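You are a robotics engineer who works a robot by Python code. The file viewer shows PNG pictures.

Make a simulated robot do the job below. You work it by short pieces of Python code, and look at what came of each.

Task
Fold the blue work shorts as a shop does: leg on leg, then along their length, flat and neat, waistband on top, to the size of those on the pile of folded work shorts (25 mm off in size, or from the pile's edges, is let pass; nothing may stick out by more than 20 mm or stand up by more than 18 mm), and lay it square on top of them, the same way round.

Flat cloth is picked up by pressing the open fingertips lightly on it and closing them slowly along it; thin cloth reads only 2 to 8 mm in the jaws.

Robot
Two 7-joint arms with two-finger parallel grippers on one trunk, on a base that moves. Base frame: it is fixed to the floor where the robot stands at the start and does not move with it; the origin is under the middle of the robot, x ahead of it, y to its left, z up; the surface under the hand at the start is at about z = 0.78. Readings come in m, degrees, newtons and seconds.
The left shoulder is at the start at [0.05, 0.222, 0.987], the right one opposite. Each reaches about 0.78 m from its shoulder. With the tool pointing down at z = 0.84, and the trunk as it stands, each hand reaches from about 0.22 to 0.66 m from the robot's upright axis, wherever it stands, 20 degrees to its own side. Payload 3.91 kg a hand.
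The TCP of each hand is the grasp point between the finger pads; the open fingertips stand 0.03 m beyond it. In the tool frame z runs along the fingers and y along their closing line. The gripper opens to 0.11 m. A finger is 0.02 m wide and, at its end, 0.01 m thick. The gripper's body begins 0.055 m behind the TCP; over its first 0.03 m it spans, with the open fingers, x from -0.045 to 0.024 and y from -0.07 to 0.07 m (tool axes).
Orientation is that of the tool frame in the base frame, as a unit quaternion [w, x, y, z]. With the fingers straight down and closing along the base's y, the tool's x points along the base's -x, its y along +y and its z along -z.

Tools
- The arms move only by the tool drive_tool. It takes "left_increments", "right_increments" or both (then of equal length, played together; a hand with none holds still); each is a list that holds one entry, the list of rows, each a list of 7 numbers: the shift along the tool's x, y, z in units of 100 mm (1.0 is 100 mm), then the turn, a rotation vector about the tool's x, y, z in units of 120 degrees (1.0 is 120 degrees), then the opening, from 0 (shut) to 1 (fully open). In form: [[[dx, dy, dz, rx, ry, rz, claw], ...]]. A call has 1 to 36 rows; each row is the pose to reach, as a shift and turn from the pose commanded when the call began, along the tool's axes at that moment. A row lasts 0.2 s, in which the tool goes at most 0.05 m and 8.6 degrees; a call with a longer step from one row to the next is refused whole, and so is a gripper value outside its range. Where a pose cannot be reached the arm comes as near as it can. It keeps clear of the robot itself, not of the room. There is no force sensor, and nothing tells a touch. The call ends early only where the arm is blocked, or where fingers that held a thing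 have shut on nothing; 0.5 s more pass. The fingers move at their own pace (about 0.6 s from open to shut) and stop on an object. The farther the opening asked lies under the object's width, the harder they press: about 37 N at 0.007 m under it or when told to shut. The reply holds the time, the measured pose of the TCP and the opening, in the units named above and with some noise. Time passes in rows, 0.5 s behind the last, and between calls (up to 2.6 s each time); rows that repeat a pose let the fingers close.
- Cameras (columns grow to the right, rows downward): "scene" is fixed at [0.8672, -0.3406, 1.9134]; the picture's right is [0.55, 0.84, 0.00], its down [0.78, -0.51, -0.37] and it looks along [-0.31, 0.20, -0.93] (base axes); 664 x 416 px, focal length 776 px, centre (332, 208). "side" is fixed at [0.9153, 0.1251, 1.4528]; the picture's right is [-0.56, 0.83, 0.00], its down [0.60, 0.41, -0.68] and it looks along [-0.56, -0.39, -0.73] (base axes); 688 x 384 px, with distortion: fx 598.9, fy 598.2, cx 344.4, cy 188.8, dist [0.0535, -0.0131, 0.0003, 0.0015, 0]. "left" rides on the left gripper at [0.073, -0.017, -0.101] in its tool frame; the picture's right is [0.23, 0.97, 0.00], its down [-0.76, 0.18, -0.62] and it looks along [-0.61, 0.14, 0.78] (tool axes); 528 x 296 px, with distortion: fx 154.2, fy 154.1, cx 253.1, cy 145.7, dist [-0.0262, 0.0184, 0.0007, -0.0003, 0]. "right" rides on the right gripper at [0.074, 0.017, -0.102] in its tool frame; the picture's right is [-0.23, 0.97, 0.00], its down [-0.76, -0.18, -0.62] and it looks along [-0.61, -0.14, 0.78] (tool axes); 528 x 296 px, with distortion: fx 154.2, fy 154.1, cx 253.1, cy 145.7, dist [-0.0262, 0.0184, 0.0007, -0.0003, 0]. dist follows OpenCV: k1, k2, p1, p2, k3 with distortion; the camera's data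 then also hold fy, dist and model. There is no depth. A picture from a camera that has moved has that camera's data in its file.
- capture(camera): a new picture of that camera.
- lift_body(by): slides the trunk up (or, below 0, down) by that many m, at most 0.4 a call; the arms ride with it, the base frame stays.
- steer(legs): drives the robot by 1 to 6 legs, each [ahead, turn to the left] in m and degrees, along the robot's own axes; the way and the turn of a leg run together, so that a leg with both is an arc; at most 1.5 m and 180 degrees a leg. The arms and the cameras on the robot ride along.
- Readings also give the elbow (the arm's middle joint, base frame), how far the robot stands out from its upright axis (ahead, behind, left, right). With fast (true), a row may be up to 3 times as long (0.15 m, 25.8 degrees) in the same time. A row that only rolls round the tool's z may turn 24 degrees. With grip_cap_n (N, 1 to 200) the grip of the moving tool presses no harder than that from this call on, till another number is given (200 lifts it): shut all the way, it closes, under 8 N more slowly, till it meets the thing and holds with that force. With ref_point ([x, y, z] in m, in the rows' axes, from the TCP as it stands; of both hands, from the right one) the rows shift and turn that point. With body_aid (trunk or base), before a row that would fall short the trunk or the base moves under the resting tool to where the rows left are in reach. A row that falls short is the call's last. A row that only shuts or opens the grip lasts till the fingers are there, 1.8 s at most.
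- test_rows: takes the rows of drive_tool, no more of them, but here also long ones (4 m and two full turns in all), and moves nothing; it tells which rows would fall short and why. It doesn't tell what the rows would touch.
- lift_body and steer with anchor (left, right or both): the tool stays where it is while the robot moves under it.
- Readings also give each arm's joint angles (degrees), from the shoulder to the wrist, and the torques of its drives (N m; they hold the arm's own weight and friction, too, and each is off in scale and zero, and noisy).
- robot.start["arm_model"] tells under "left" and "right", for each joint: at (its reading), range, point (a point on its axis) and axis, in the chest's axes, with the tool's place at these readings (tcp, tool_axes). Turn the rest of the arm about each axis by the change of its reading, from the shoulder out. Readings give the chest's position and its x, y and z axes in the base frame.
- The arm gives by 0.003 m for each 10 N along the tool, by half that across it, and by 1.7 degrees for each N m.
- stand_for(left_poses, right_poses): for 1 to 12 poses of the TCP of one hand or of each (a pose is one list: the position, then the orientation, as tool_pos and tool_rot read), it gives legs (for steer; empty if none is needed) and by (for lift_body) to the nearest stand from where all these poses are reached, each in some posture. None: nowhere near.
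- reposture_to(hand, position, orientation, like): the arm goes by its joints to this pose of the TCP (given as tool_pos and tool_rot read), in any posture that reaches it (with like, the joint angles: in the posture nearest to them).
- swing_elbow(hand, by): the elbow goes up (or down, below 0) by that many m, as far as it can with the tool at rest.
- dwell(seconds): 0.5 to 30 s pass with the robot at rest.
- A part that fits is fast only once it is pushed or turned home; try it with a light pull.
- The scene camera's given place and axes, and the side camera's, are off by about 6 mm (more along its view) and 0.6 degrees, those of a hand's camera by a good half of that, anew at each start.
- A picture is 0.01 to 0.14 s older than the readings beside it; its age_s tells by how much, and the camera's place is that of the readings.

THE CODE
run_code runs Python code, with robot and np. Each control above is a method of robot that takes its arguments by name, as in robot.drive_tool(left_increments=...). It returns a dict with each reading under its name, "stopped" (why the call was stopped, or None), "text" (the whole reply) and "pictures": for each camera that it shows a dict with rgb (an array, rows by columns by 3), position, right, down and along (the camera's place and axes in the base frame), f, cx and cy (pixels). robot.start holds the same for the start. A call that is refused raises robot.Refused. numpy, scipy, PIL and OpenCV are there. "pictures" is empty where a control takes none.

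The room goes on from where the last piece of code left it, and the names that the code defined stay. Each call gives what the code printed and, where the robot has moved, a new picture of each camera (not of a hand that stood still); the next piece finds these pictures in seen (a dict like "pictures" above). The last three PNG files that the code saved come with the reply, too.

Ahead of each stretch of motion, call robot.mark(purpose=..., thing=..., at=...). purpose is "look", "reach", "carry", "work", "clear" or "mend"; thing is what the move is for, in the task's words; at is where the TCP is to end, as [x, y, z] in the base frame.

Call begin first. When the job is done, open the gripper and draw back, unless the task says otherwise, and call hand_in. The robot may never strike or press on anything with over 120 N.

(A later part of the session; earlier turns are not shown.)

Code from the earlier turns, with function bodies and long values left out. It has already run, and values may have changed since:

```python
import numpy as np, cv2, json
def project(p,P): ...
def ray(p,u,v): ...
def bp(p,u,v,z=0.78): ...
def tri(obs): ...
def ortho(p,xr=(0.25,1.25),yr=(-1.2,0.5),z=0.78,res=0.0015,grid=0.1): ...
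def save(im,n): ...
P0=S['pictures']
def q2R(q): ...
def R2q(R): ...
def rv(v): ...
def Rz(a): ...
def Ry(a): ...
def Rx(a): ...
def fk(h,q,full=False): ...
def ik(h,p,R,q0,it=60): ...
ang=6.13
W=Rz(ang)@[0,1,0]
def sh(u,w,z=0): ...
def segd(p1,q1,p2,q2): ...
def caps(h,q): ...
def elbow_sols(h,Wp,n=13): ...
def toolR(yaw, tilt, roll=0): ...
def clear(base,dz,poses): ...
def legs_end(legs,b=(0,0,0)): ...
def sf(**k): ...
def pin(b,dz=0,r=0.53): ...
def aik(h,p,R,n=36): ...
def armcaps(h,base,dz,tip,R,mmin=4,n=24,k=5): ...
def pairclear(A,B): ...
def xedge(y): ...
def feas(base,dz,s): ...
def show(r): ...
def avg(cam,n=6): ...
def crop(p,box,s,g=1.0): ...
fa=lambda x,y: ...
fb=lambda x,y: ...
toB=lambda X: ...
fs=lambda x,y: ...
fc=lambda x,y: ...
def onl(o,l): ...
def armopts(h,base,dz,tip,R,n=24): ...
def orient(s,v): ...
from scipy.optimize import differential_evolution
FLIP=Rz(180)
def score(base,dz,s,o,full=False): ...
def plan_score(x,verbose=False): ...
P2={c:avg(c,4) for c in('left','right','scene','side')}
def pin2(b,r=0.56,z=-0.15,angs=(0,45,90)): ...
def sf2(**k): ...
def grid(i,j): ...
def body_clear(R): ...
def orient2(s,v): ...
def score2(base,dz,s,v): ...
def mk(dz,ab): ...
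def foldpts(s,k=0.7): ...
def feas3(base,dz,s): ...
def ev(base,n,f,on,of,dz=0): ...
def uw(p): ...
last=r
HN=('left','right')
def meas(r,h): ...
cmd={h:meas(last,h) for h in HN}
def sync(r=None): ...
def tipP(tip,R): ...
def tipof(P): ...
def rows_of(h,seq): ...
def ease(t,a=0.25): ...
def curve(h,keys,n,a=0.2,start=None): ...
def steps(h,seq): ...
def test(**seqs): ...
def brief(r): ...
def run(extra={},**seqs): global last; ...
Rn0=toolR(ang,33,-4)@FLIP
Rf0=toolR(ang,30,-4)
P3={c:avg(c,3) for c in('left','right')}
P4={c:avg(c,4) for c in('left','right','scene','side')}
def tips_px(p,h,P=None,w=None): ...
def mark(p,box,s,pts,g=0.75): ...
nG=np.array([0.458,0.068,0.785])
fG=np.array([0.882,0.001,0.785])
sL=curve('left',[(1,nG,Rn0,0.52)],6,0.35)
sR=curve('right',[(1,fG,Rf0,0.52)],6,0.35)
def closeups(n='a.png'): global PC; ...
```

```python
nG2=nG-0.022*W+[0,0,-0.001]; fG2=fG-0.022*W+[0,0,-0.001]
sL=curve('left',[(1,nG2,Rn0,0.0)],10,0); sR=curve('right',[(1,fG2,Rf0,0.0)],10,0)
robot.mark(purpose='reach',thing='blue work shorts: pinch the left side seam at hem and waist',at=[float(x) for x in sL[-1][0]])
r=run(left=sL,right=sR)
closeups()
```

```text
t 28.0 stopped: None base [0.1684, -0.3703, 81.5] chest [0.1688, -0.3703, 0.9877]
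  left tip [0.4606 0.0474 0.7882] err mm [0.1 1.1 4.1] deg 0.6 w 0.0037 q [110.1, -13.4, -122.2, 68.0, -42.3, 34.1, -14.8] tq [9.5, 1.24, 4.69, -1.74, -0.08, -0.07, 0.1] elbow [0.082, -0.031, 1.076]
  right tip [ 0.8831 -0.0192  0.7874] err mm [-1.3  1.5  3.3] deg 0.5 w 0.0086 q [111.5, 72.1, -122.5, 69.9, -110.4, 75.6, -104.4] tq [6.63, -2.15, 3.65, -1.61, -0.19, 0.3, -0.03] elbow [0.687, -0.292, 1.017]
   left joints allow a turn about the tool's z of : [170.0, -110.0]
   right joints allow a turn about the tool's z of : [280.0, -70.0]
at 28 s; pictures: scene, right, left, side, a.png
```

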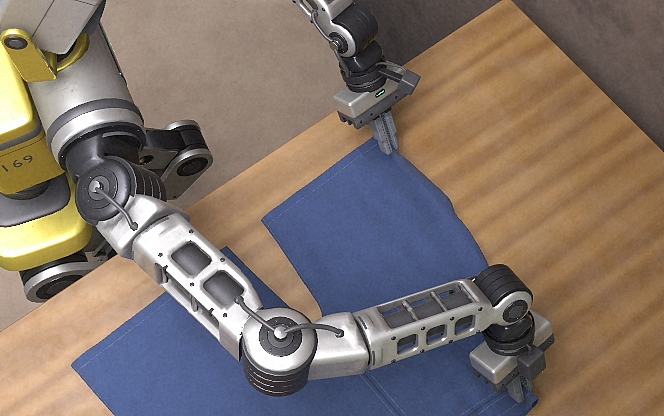

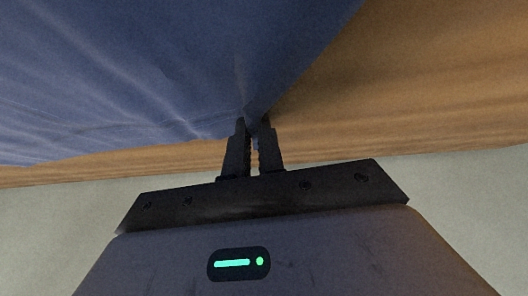

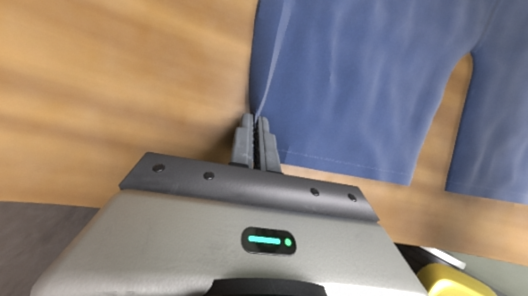

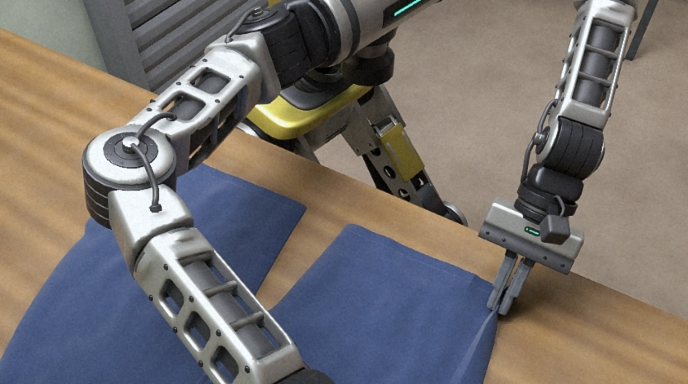

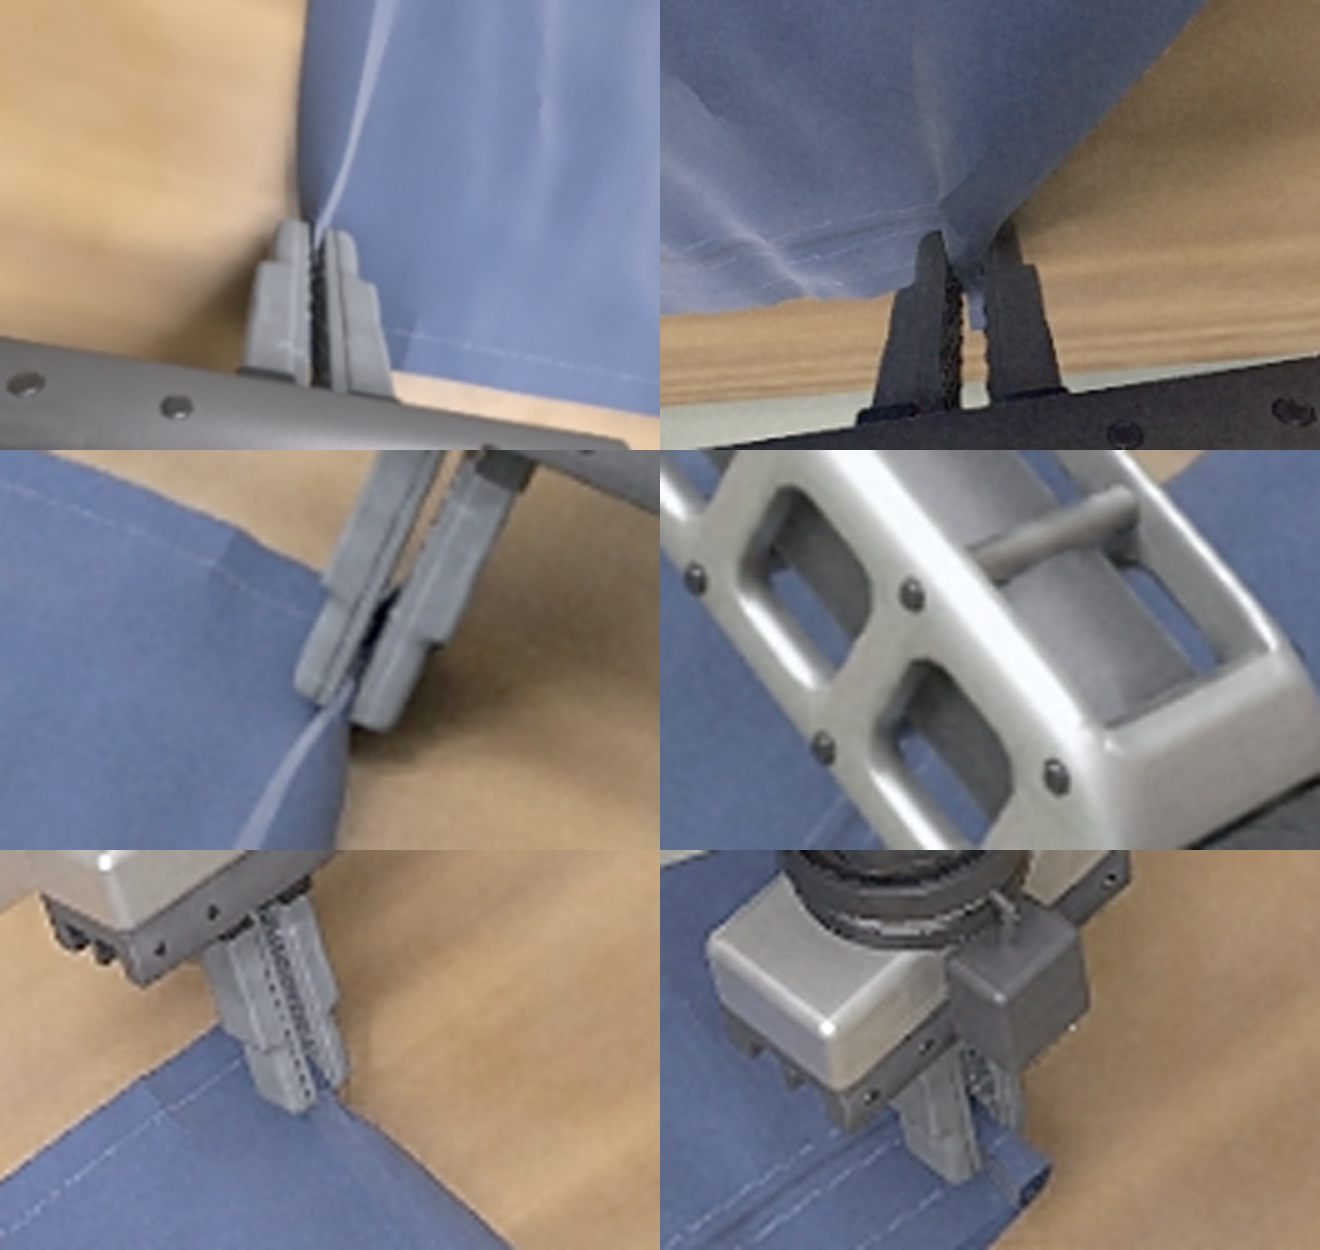

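```python
print(uw(tipof(meas(last,'left'))),uw(tipof(meas(last,'right'))))
Rn1=toolR(ang,39,3)@FLIP; Rf1=toolR(ang,30,5)
sL=curve('left',[(0.5,sh(0.044,0.205,0.085),toolR(ang,36,-2)@FLIP,0),(1,sh(0.052,0.12,0.158),Rn1,0)],12,0.25)
sR=curve('right',[(0.5,sh(0.455,0.145,0.04),toolR(ang,30,0),0),(1,sh(0.462,0.122,0.068),Rf1,0)],12,0.25)
t=test(left=sL,right=sR)
if 'every row' in t['text']:
    robot.mark(purpose='work',thing='blue work shorts: fold leg on leg',at=[float(x) for x in sL[-1][0]])
    r=run(left=sL,right=sR)
```

```text
[0.038 0.271 0.008] [0.451 0.16  0.007]
{'left': (np.float64(0.025), np.float64(1.3)), 'right': (np.float64(0.009), np.float64(1.1))}
every row is in reach
t 30.7 stopped: None base [0.1684, -0.3703, 81.5] chest [0.1696, -0.3699, 0.9876]
  left tip [ 0.491  -0.1021  0.9379] err mm [ 0.2 -0.4 -0.1] deg 0.2 w 0.0033 q [145.8, -17.2, -111.6, 89.0, -39.8, 26.8, 11.9] tq [7.34, 6.7, 4.85, -5.61, -0.27, -0.82, 0.02] elbow [0.086, -0.142, 1.214]
  right tip [ 0.8976 -0.0557  0.8476] err mm [-0.8  0.2 -0.4] deg 0.1 w 0.0085 q [121.9, 84.6, -115.7, 78.2, -114.7, 81.2, -109.8] tq [6.93, -6.32, 5.88, -0.66, -0.56, -0.24, -0.02] elbow [0.695, -0.354, 1.005]
   left joints allow a turn about the tool's z of : [200.0, -30.0]
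   right joints allow a turn about the tool's z of : [280.0, -60.0]
at 31 s; pictures: scene, right, left, side
```

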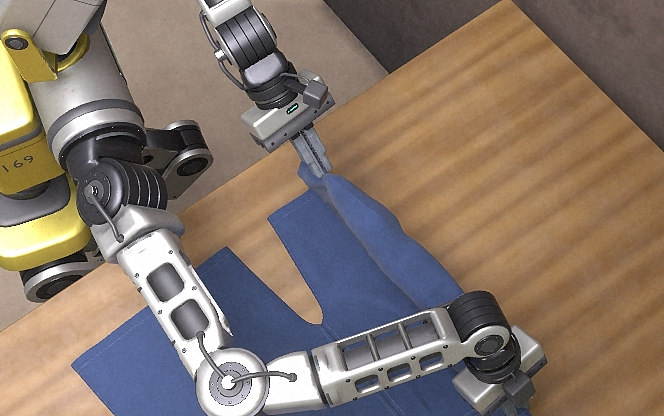

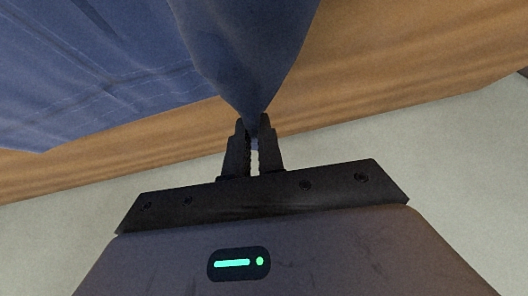

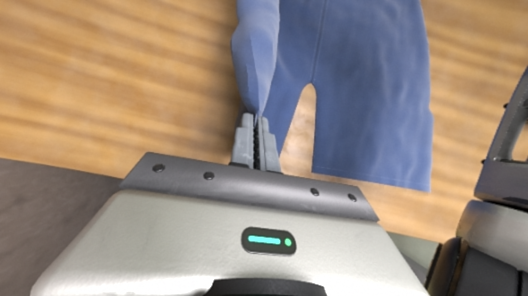

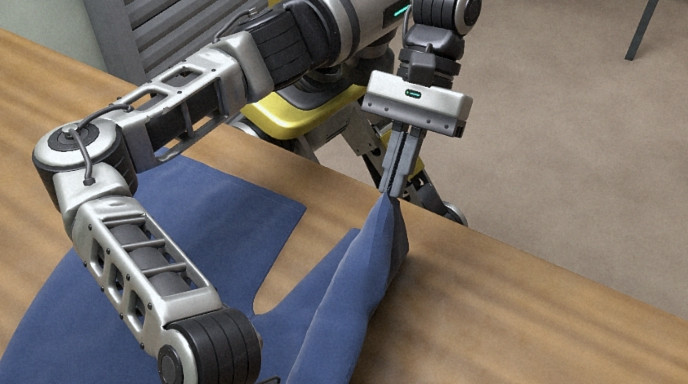

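```python
def fixcam(p,c):
    p=dict(p)
    if c=='scene': p['cx']-=5; p['cy']-=1
    if c=='side': p['cx']+=2.5; p['cy']+=3
    return p
def allpics(n=2): return {c:fixcam(avg(c,n),c) for c in('left','right','scene','side')}
PC=allpics()
save(crop(PC['scene'],(200,90,560,416),3,0.7),'a.png')
save(crop(PC['side'],(200,130,480,384),4,0.7),'b.png')
save(np.hstack([crop(PC['left'],(200,0,360,200),4,0.8),crop(PC['right'],(130,0,350,200),4,0.6)]),'c.png')
```

```text
at 31 s; pictures: a.png, b.png, c.png
```

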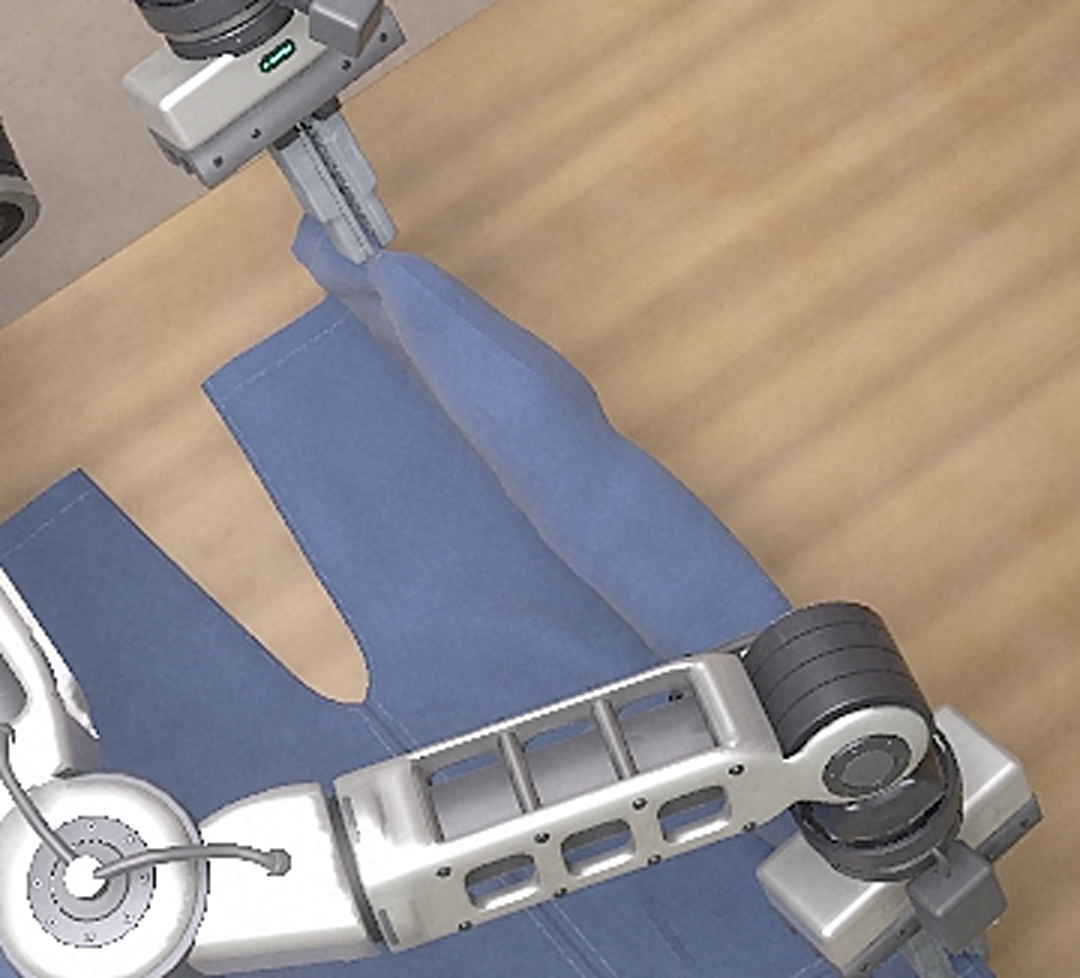

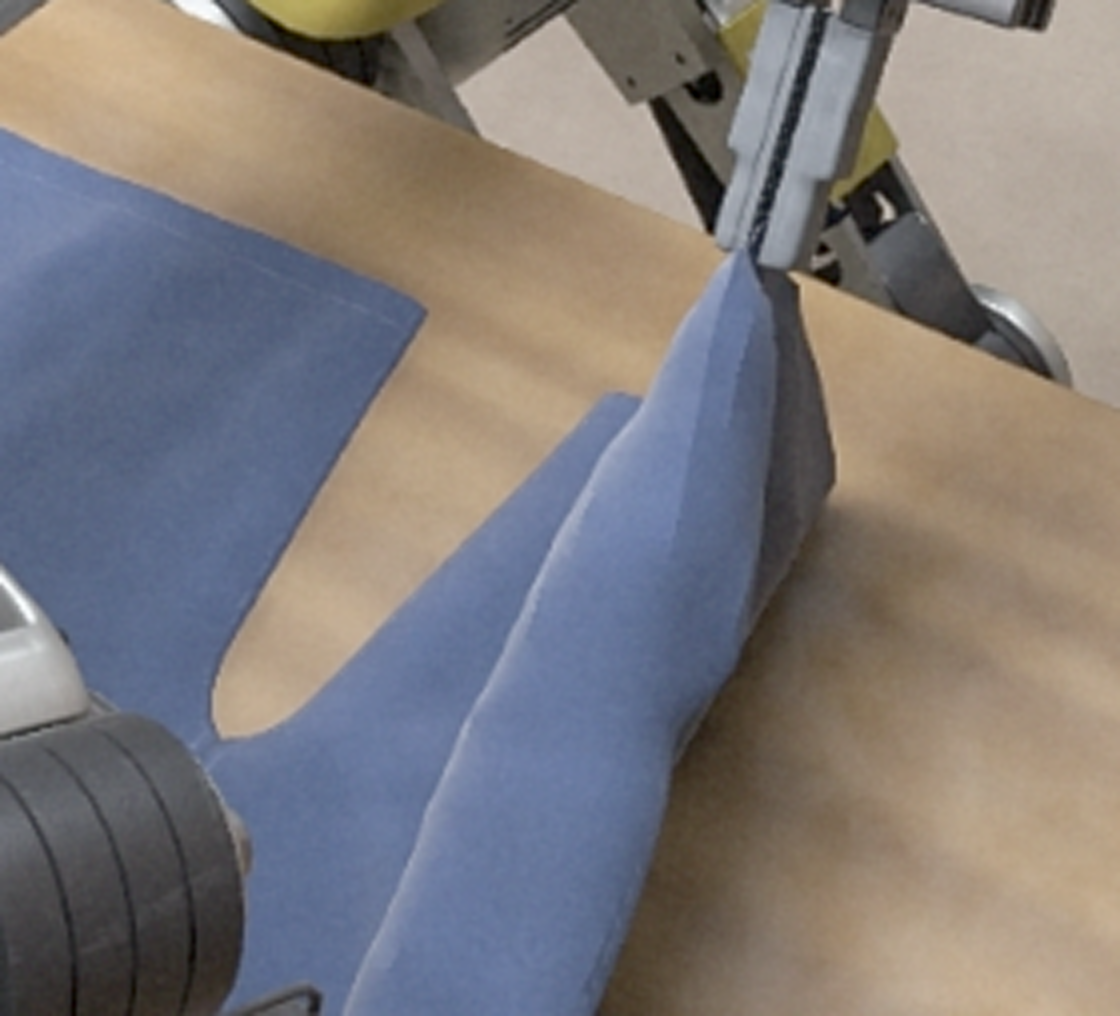

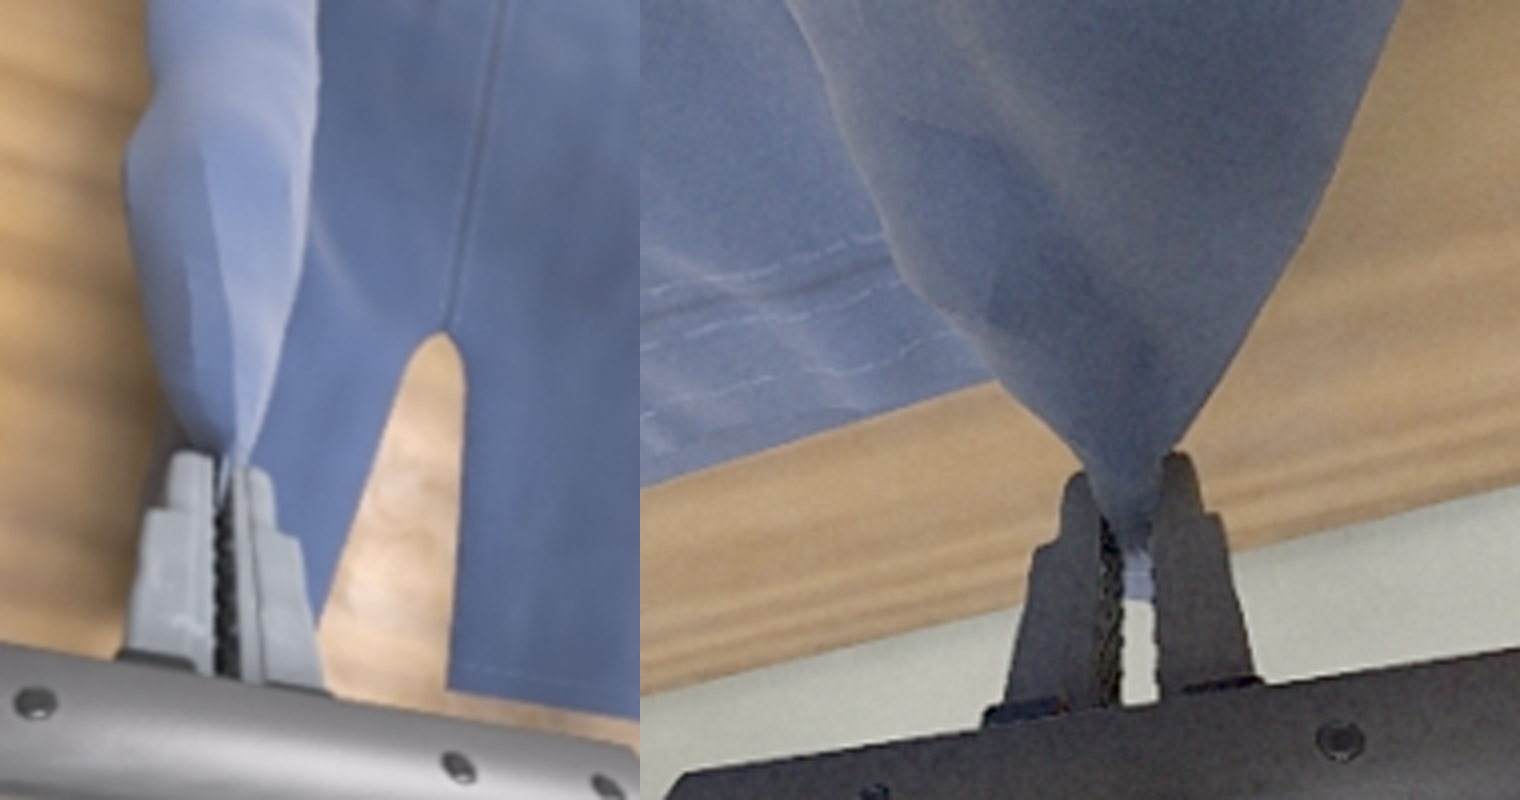

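```python
robot.mark(purpose='work',thing='blue work shorts: fold leg on leg',at=[0.44,-0.32,0.96])
r=robot.steer(legs=[[-0.22,0]]); last=r; sync(); brief(r)
print(uw(tipof(meas(last,'left'))),uw(tipof(meas(last,'right'))))
```

```text
t 32.8 stopped: None base [0.1376, -0.5914, 81.5] chest [0.1366, -0.5903, 0.9876]
  left tip [ 0.4579 -0.3216  0.9379] err mm [0. 0. 0.] deg 0.0 w 0.0033 q [145.6, -17.2, -111.6, 88.9, -39.8, 26.9, 11.8] tq [7.87, 7.15, 4.88, -5.5, -0.28, -0.87, 0.05] elbow [0.053, -0.362, 1.214]
  right tip [ 0.8652 -0.2763  0.8479] err mm [0. 0. 0.] deg 0.0 w 0.0085 q [121.9, 84.6, -115.7, 78.1, -114.7, 81.2, -109.9] tq [6.32, -6.55, 5.99, -0.52, -0.43, -0.21, -0.01] elbow [0.662, -0.574, 1.005]
[-0.004 -0.095  0.158] [ 0.405 -0.094  0.068]
at 33 s; pictures: scene, right, left, side
```

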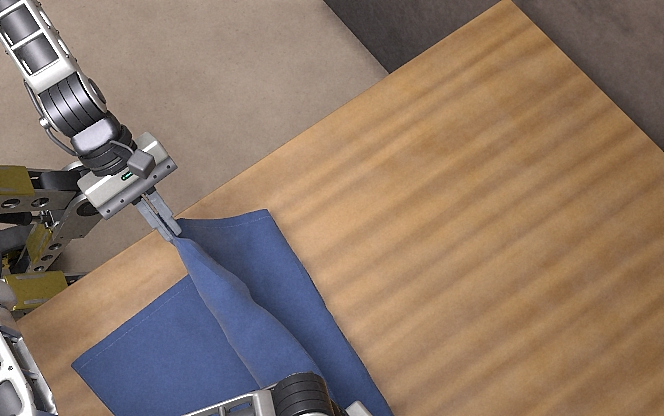

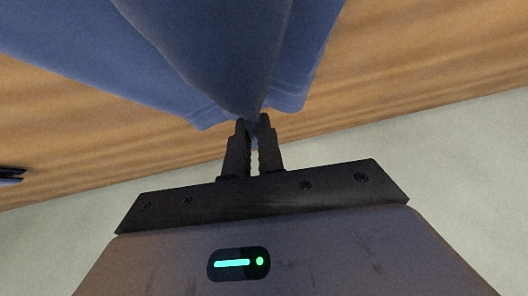

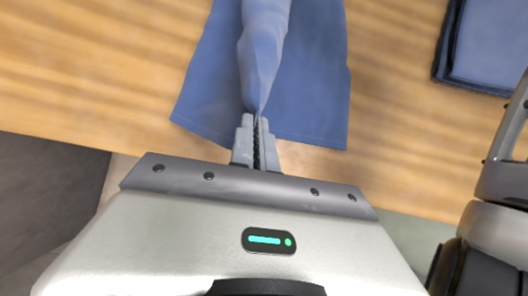

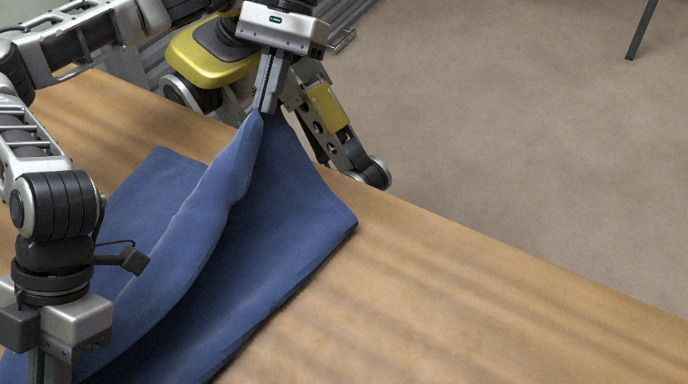

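```python
PC=allpics()
save(crop(PC['scene'],(50,170,420,416),3,0.7),'a.png')
save(crop(PC['side'],(20,90,380,384),3,0.7),'b.png')
save(np.hstack([crop(PC['left'],(160,0,360,170),4,0.8),crop(PC['right'],(130,0,350,170),4,0.6)]),'c.png')
sc2,sd2=PC['scene'],PC['side']
print('inner hem',tri([(sc2,268,209),(sd2,358,224)]))
print('notch',tri([(sc2,254,303),(sd2,232,204),(PC['left'],242,30)]))
```

```text
inner hem (array([ 0.44717477, -0.17474972,  0.7919031 ]), [array([0. , 0.6]), array([ 0.5, -0.4])])
notch (array([ 0.58287561, -0.27758917,  0.88751878]), [array([-3. , -2.8]), array([0. , 3.6]), array([ 1. , -2.7])])
at 34 s; pictures: a.png, b.png, c.png
```

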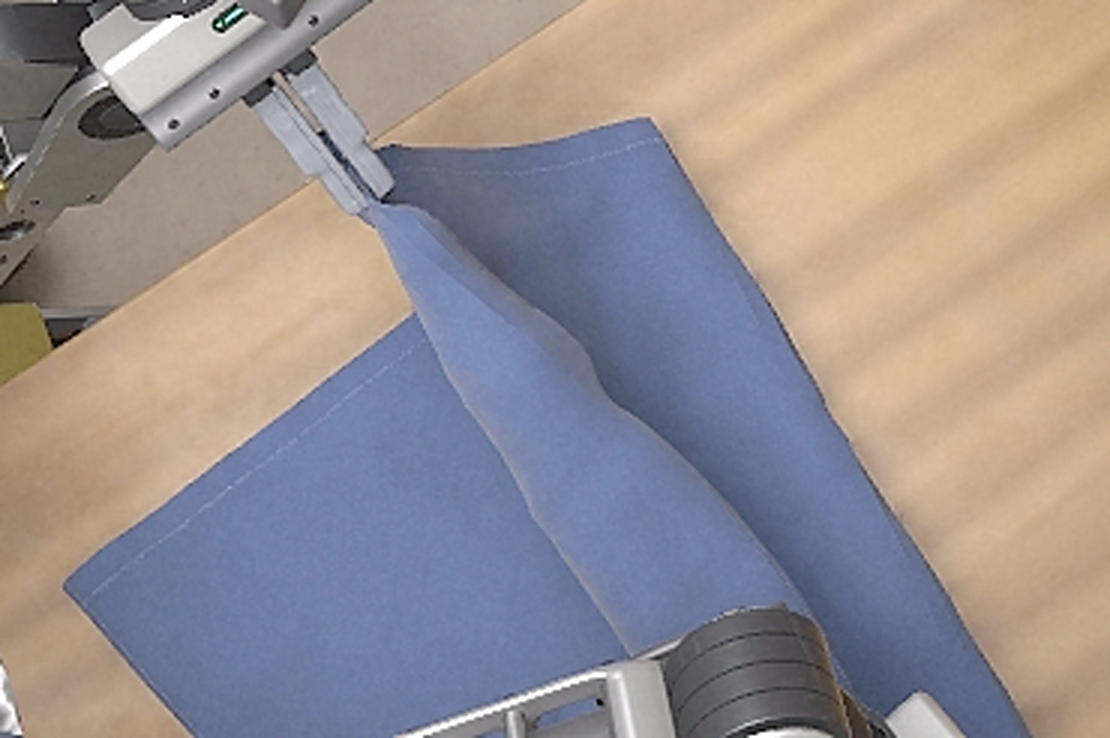

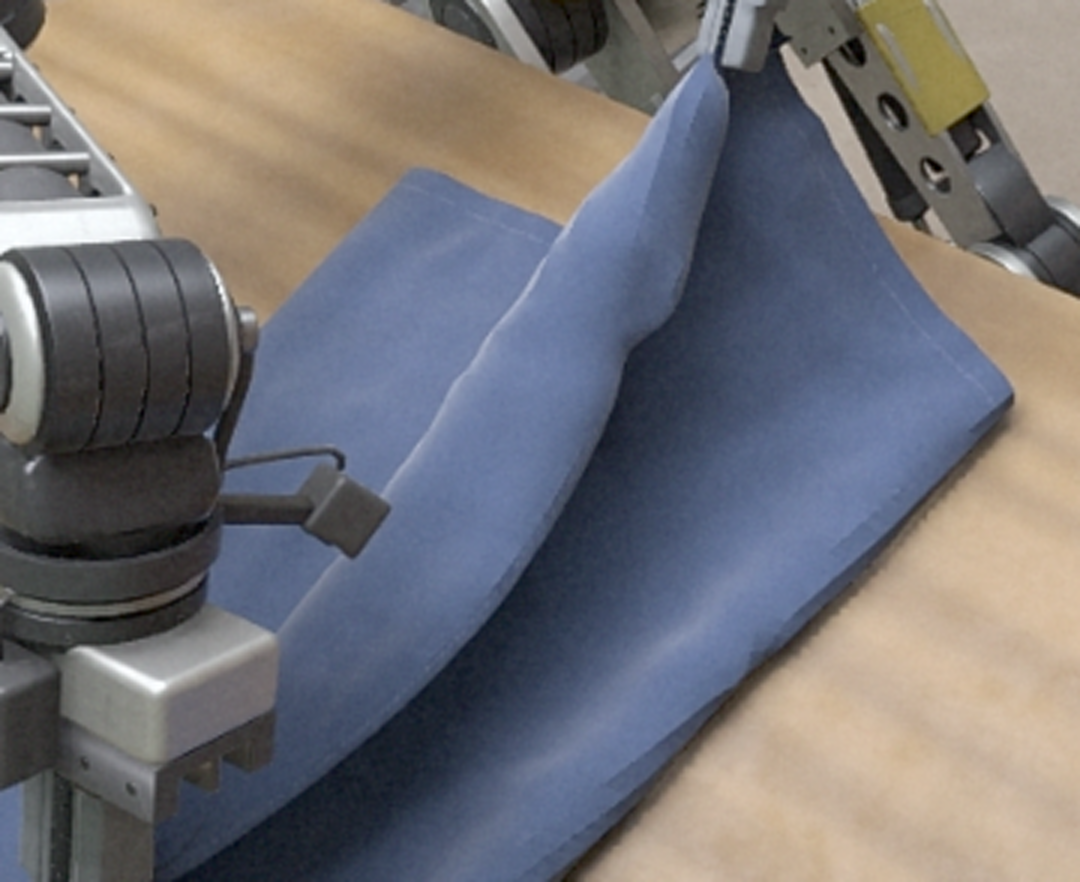

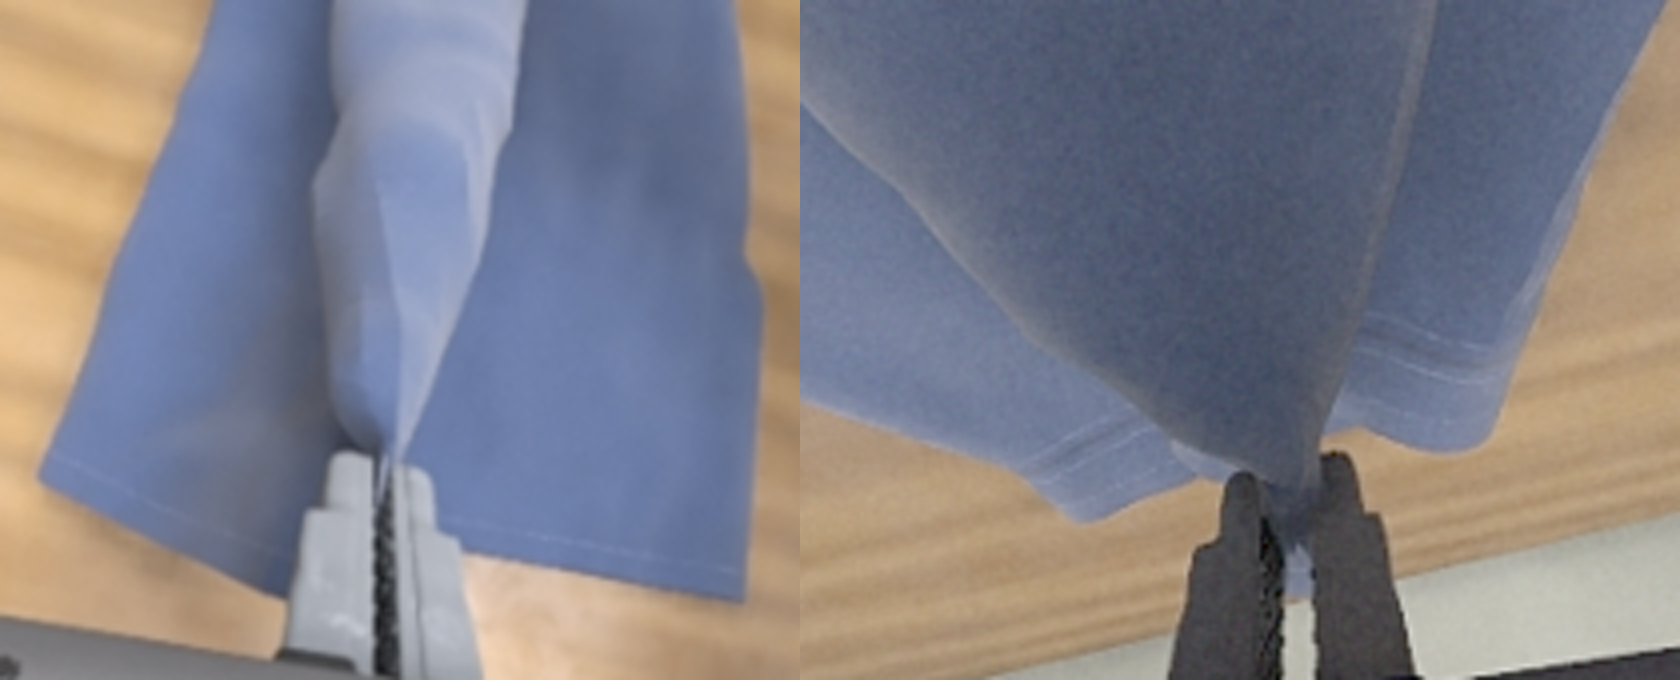

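```python
def base_now(r=None):
    r=r or last; c=r['chest position']; a=r['chest axes'][0]; return (c[0],c[1],float(np.degrees(np.arctan2(a[1],a[0]))))
bN=base_now(); print(bN)
def evs(base,n,f,on,of,dz=0):
    Rn=toolR(ang+on[0],*on[1:])@FLIP; Rf=toolR(ang+of[0],*of[1:])
    A=armopts('right',base,dz,f,Rf,36); B=armopts('left',base,dz,n,Rn,36)
    if not A or not B: return -0.2
    return min(pairclear(A,B)[0],0.035+body_clear(Rn)+n[2]-0.79,0.035+body_clear(Rf)+f[2]-0.79)
nM,fM=sh(0.008,-0.105,0.14),sh(0.42,-0.125,0.045)
nE,fE=sh(0.038,-0.27,0.025),sh(0.451,-0.158,0.03)
def ps(x,v=False):
    d,dth,dth2=x[:3]; on=x[3:6]; of=x[6:9]
    b=legs_end([[d,dth],[0,dth2]],bN); b1=legs_end([[d,dth]],bN)
    s=[evs(b1,nM,fM,(0,43,3),of),evs(b,nM,fM,(0,43,3),of),evs(b,nE,fE,on,of)]
    if v: print(b,np.round(s,3))
    return min(min(s),0.05)+0.0006*on[2]+0.0003*of[2]-0.0002*abs(on[0])-0.0002*abs(of[0])-0.0003*abs(on[1]-33)-0.0002*abs(of[1]-30)
de=differential_evolution(lambda x:-ps(x),[(-0.15,0),(-25,5),(-35,0),(-25,15),(20,50),(-5,35),(-10,30),(20,45),(10,45)],popsize=7,maxiter=60,seed=1,polish=False)
print(de.x.round(3).tolist(),de.fun); ps(de.x,True)
```

```text
(0.1366, -0.5903, 81.47773331399986)
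[-0.047, -2.779, -32.073, -24.312, 32.756, 33.932, -7.151, 31.308, 43.845] -0.0767781319328849
[ 0.128 -0.637 46.626] [0.053 0.065 0.05 ]
at 34 s; pictures: none, as the robot has not moved
```

```python
Rn2=toolR(ang-5,42,4)@FLIP; Rf2=toolR(ang-2,31,34)
sL=curve('left',[(1,sh(0.004,-0.105,0.14),Rn2,0)],6,0.3); sR=curve('right',[(1,sh(0.416,-0.122,0.048),Rf2,0)],6,0.3)
print(evs(bN,sh(0.004,-0.105,0.14),sh(0.416,-0.122,0.048),(-5,42,4),(-2,31,34)))
legs=[[-0.052,-5],[0,-27]]; b2=legs_end(legs,bN); print(b2)
print(evs(legs_end(legs[:1],bN),sh(0.004,-0.105,0.14),sh(0.416,-0.122,0.048),(-5,42,4),(-2,31,34)),evs(b2,sh(0.004,-0.105,0.14),sh(0.416,-0.122,0.048),(-5,42,4),(-2,31,34)))
for on in ((-12,33,22),(-15,33,28),(-5,33,10),(-20,33,30)): print(on,evs(b2,nE,fE,on,(0,31,42)))
t=test(left=sL,right=sR)
if 'every row' in t['text']:
    robot.mark(purpose='work',thing='blue work shorts: fold leg on leg',at=[float(x) for x in sR[-1][0]])
    r=run(left=sL,right=sR)
```

```text
0.04312745292373734
[ 0.127 -0.641 49.478]
0.06680288311740844 0.05819880962709071
(-12, 33, 22) 0.03779050020315538
(-15, 33, 28) 0.03290568071612665
(-5, 33, 10) 0.04554056563441559
(-20, 33, 30) 0.039795434576715936
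{'left': (np.float64(0.005), np.float64(1.5)), 'right': (np.float64(0.011), np.float64(7.0))}
every row is in reach
t 35.5 stopped: None base [0.1351, -0.5926, 81.2] chest [0.1365, -0.5908, 0.9864]
  left tip [ 0.4674 -0.3306  0.9202] err mm [ 0.  -0.1  0.1] deg 0.3 w 0.0033 q [143.0, -17.9, -112.6, 91.0, -42.9, 20.1, 9.1] tq [7.8, 7.04, 4.97, -5.38, -0.27, -0.92, 0.02] elbow [0.058, -0.354, 1.203]
  right tip [ 0.8783 -0.3042  0.8283] err mm [-0.3 -0.9  0.3] deg 0.1 w 0.0087 q [124.1, 107.3, -113.3, 91.1, -115.5, 57.6, -104.5] tq [2.75, -7.18, 6.44, 0.43, -0.24, -0.53, 0.0] elbow [0.642, -0.671, 0.94]
   left joints allow a turn about the tool's z of : [200.0, -60.0]
   right joints allow a turn about the tool's z of : [290.0, -70.0]
at 36 s; pictures: scene, right, left, side
```

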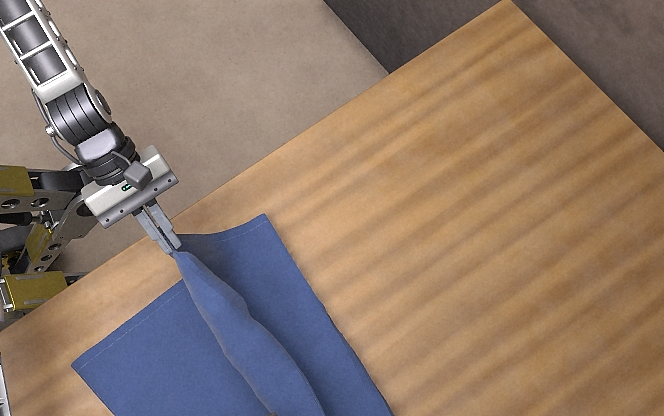

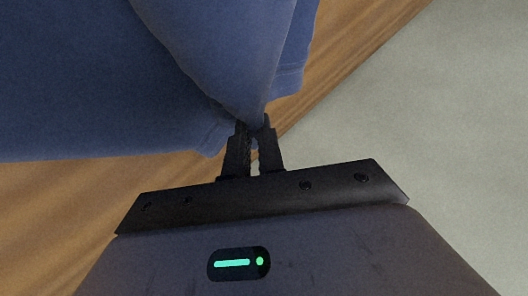

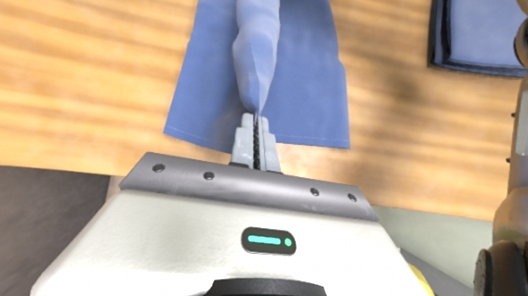

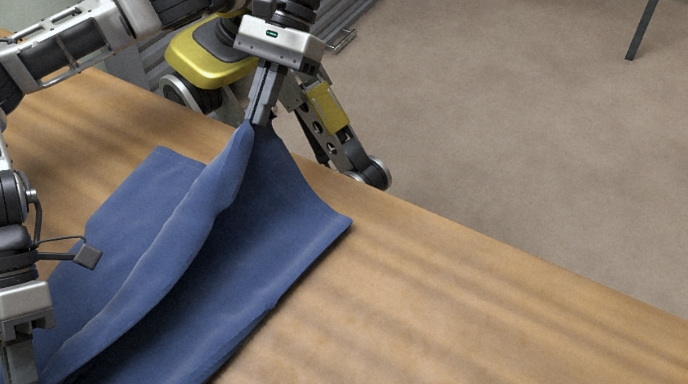

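```python
robot.mark(purpose='work',thing='blue work shorts: fold leg on leg',at=[float(x) for x in cmd['left'][0]])
r=robot.steer(legs=[[-0.055,-6],[0,-27]],anchor='both'); last=r; brief(r); print(r['text'][-300:])
print(uw(tipof(meas(last,'left'))),uw(tipof(meas(last,'right'))),base_now())
```

```text
t 41.9 stopped: None base [0.1248, -0.6438, 47.8] chest [0.1257, -0.6423, 0.9876]
  left tip [ 0.4696 -0.3334  0.9196] err mm [ 2.3 -2.8 -0.4] deg 0.6 w 0.0033 q [155.2, 2.2, -142.7, 112.4, -43.8, 9.2, 20.0] tq [8.48, 2.84, 3.83, -5.41, -0.29, -0.81, 0.0] elbow [0.088, -0.353, 1.251]
  right tip [ 0.8809 -0.3098  0.8281] err mm [ 2.2 -6.2  0.2] deg 0.8 w 0.0087 q [97.6, 31.2, -112.1, 42.6, -83.5, 39.4, -110.9] tq [15.23, -0.85, 3.96, -2.14, -0.15, -0.6, 0.06] elbow [0.603, -0.652, 1.015]
6, 0.06]
right_elbow: [0.603, -0.652, 1.015]
trunk travel left (down, up): [-0.23, 0.253]
robot x, y, heading: [0.1248, -0.6438, 47.8]
stands out: [0.76, 0.29, 0.29, 0.43]
chest position: [0.1257, -0.6423, 0.9876]
chest axes: [[0.6699, 0.7425, -0.0001], [-0.7425, 0.6699, 0.0001], [0.0001, 0.0, 1.0]]
[ 0.006 -0.108  0.14 ] [ 0.418 -0.129  0.048] (0.1257, -0.6423, 47.942520456368634)
at 42 s; pictures: scene, right, side
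```

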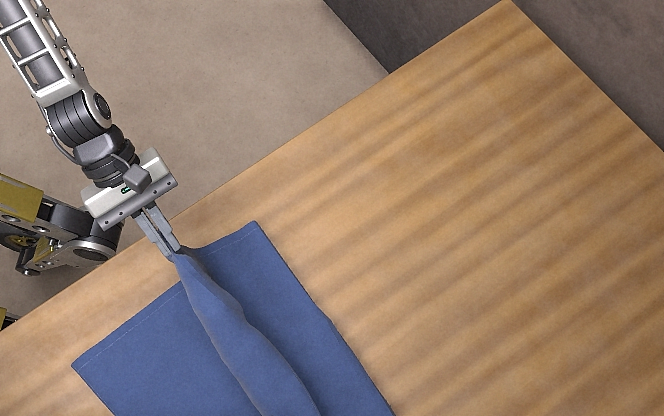

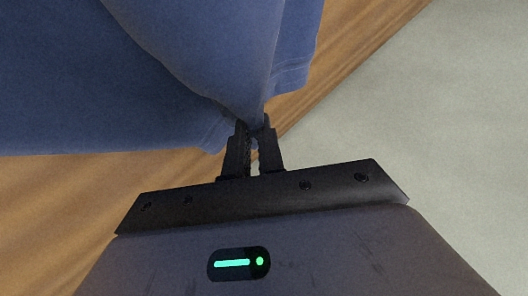

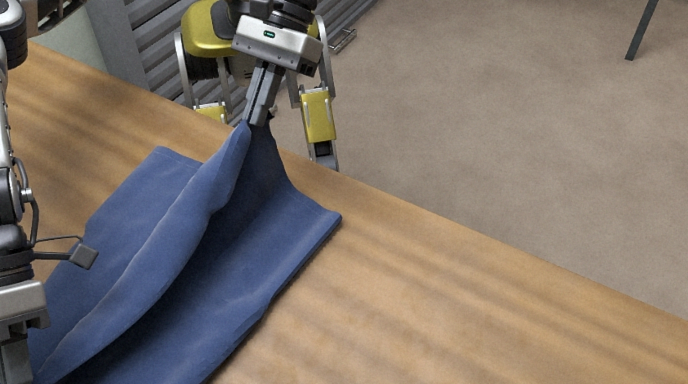

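```python
sync()
PC=allpics()
save(crop(PC['right'],(150,40,350,180),6,0.55),'a.png')
save(np.hstack([crop(P2['right'],(180,100,330,190),5,0.7)]),'b.png')
scF=fixcam(P0['scene'],'scene')
a=lambda x,y:(P4['right'],160+(x+0.5)/6-0.5,50+(y-720+0.5)/6-0.5)
X=np.array([0.929,0.022,0.782]); u,v=project(P3['right'],X)
print('WL',tri([(scF,554,389),a(680,1088),(P3['right'],u,v)]))
for nm,(u,v) in {'crotch':(320,325.3),'seam':(398,415),'HR':(70,363.3),'HL':(395.3,116.3),'HRin':(226.7,245.7),'HLin':(260.3,220.2)}.items():
    X=bp(scF,u,v,0.785); print(nm,X.round(4),uw(X))
save(np.hstack([ortho(P2['right'],(0.75,1.05),(-0.5,0.05),z=0.787,res=0.0007,grid=0.05),ortho(PC['right'],(0.75,1.05),(-0.5,-0.1),z=0.787,res=0.0007,grid=0.05)]),'c.png')
```

```text
WL (array([0.90368243, 0.01763341, 0.80260265]), [array([-0.1,  0.3]), array([-1.3,  0.4]), array([0.9, 0.5])])
crotch [ 0.6428 -0.2059  0.785 ] [0.192 0.    0.005]
seam [ 0.8111 -0.1839  0.785 ] [0.362 0.004 0.005]
HR [ 0.4912 -0.5392  0.785 ] [ 0.006 -0.315  0.005]
HL [0.4189 0.0872 0.785 ] [0.001 0.315 0.005]
HRin [ 0.4605 -0.258   0.785 ] [ 0.005 -0.032  0.005]
HLin [ 0.4531 -0.1931  0.785 ] [0.005 0.033 0.005]
at 42 s; pictures: a.png, b.png, c.png
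```

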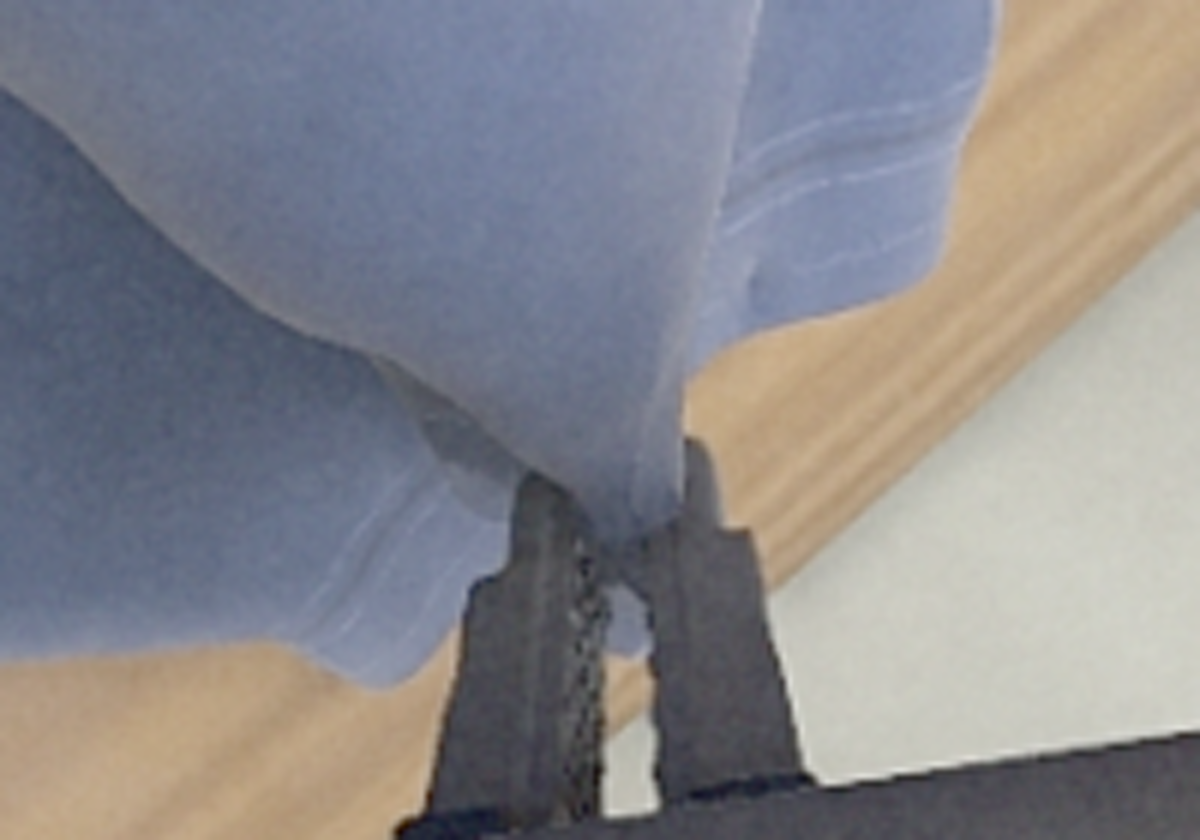

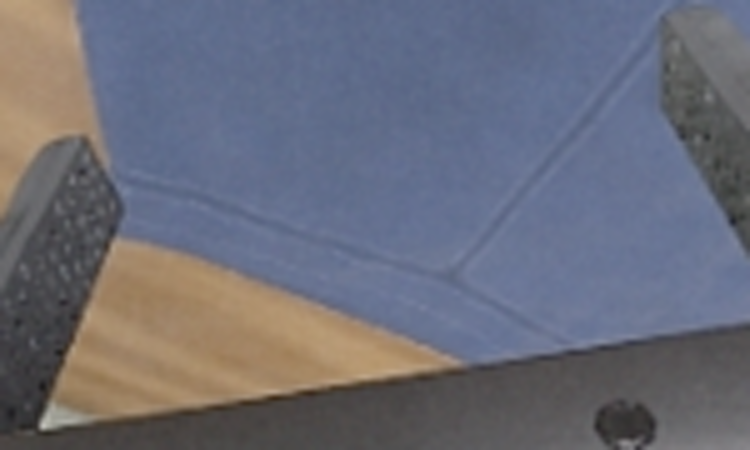

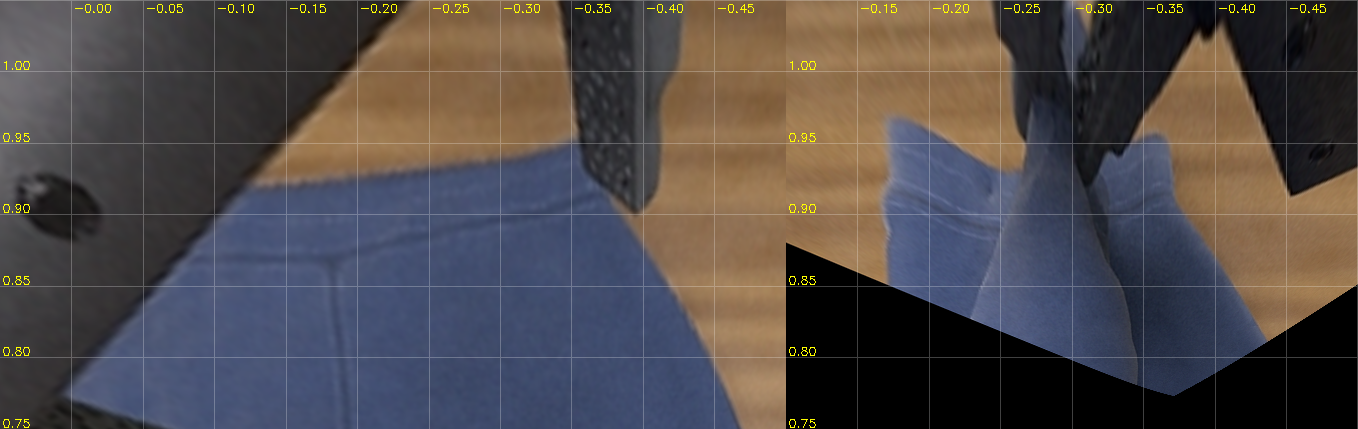

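```python
Rn3=toolR(ang-16,33,25)@FLIP; Rf3=toolR(ang,31,41)
nE,fE=sh(0.042,-0.267,0.026),sh(0.453,-0.151,0.032)
print(evs(base_now(),nE,fE,(-16,33,25),(0,31,41)),body_clear(Rn3),body_clear(Rf3))
sL=curve('left',[(0.5,sh(0.028,-0.19,0.082),toolR(ang-10,38,12)@FLIP,0),(1,nE,Rn3,0)],13,0.25)
sR=curve('right',[(0.5,sh(0.442,-0.14,0.04),toolR(ang-1,31,38),0),(1,fE,Rf3,0)],13,0.25)
t=test(left=sL,right=sR)
if 'every row' in t['text']:
    robot.mark(purpose='work',thing='blue work shorts: lay the left leg on the right',at=[float(x) for x in sL[-1][0]])
    r=run(left=sL,right=sR)
```

```text
0.021824219130838582 0.012812206394457923 -0.0002654803289200808
{'left': (np.float64(0.021), np.float64(3.0)), 'right': (np.float64(0.006), np.float64(0.9))}
every row is in reach
t 46.9 stopped: None base [0.1248, -0.6438, 47.8] chest [0.1256, -0.6423, 0.9873]
  left tip [ 0.5228 -0.4876  0.8055] err mm [ 0.5 -0.1 -0.4] deg 0.2 w 0.0033 q [95.9, -12.0, -96.5, 99.9, -126.5, 81.2, 52.6] tq [9.34, 0.27, 7.88, -0.55, -0.75, -0.33, 0.05] elbow [0.246, -0.299, 1.015]
  right tip [ 0.9187 -0.3285  0.8121] err mm [ 0.1 -0.2  0.1] deg 0.1 w 0.0087 q [89.3, 32.6, -99.8, 31.1, -71.6, 35.2, -133.6] tq [15.43, 0.3, 3.64, -1.4, 0.05, -0.82, 0.01] elbow [0.606, -0.6559, 0.981]
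   left joints allow a turn about the tool's z of : [180.0, -150.0]
   right joints allow a turn about the tool's z of : [320.0, -40.0]
at 47 s; pictures: scene, right, left, side
```

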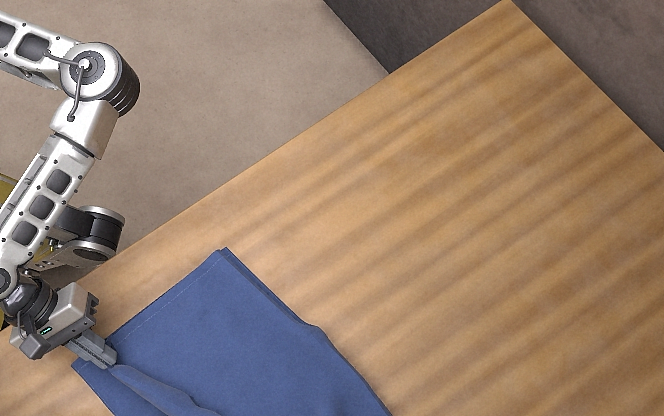

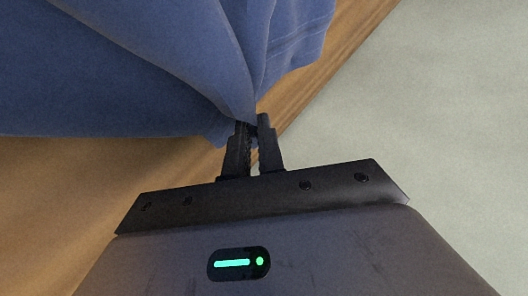

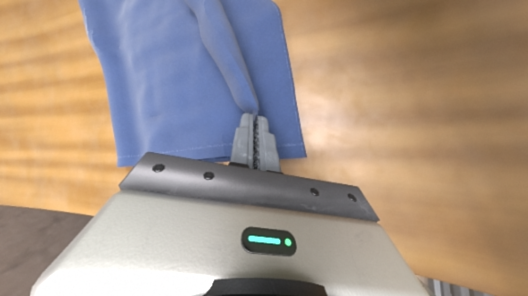

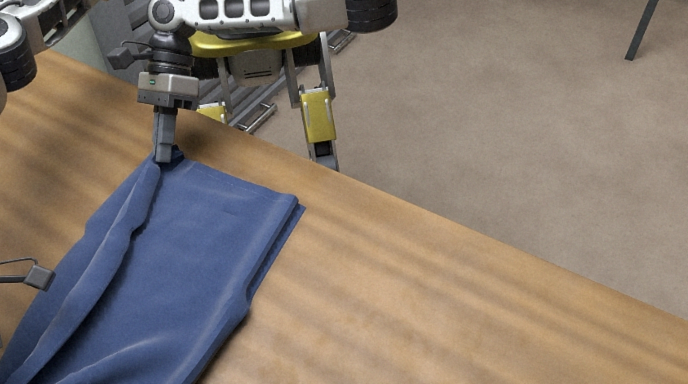

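```python
PC=allpics()
save(crop(PC['scene'],(50,220,420,416),4,0.7),'a.png')
save(crop(PC['side'],(0,110,330,384),4,0.7),'b.png')
save(np.hstack([crop(PC['left'],(70,0,330,180),3,0.8),crop(PC['right'],(110,0,370,180),3,0.6)]),'c.png')
print('upper inner hem',tri([(PC['scene'],218,251),(PC['side'],298,197)]))
```

```text
upper inner hem (array([ 0.46410638, -0.27336573,  0.80125082]), [array([-0.2, -1.6]), array([-1.4,  0.9])])
at 47 s; pictures: a.png, b.png, c.png
```

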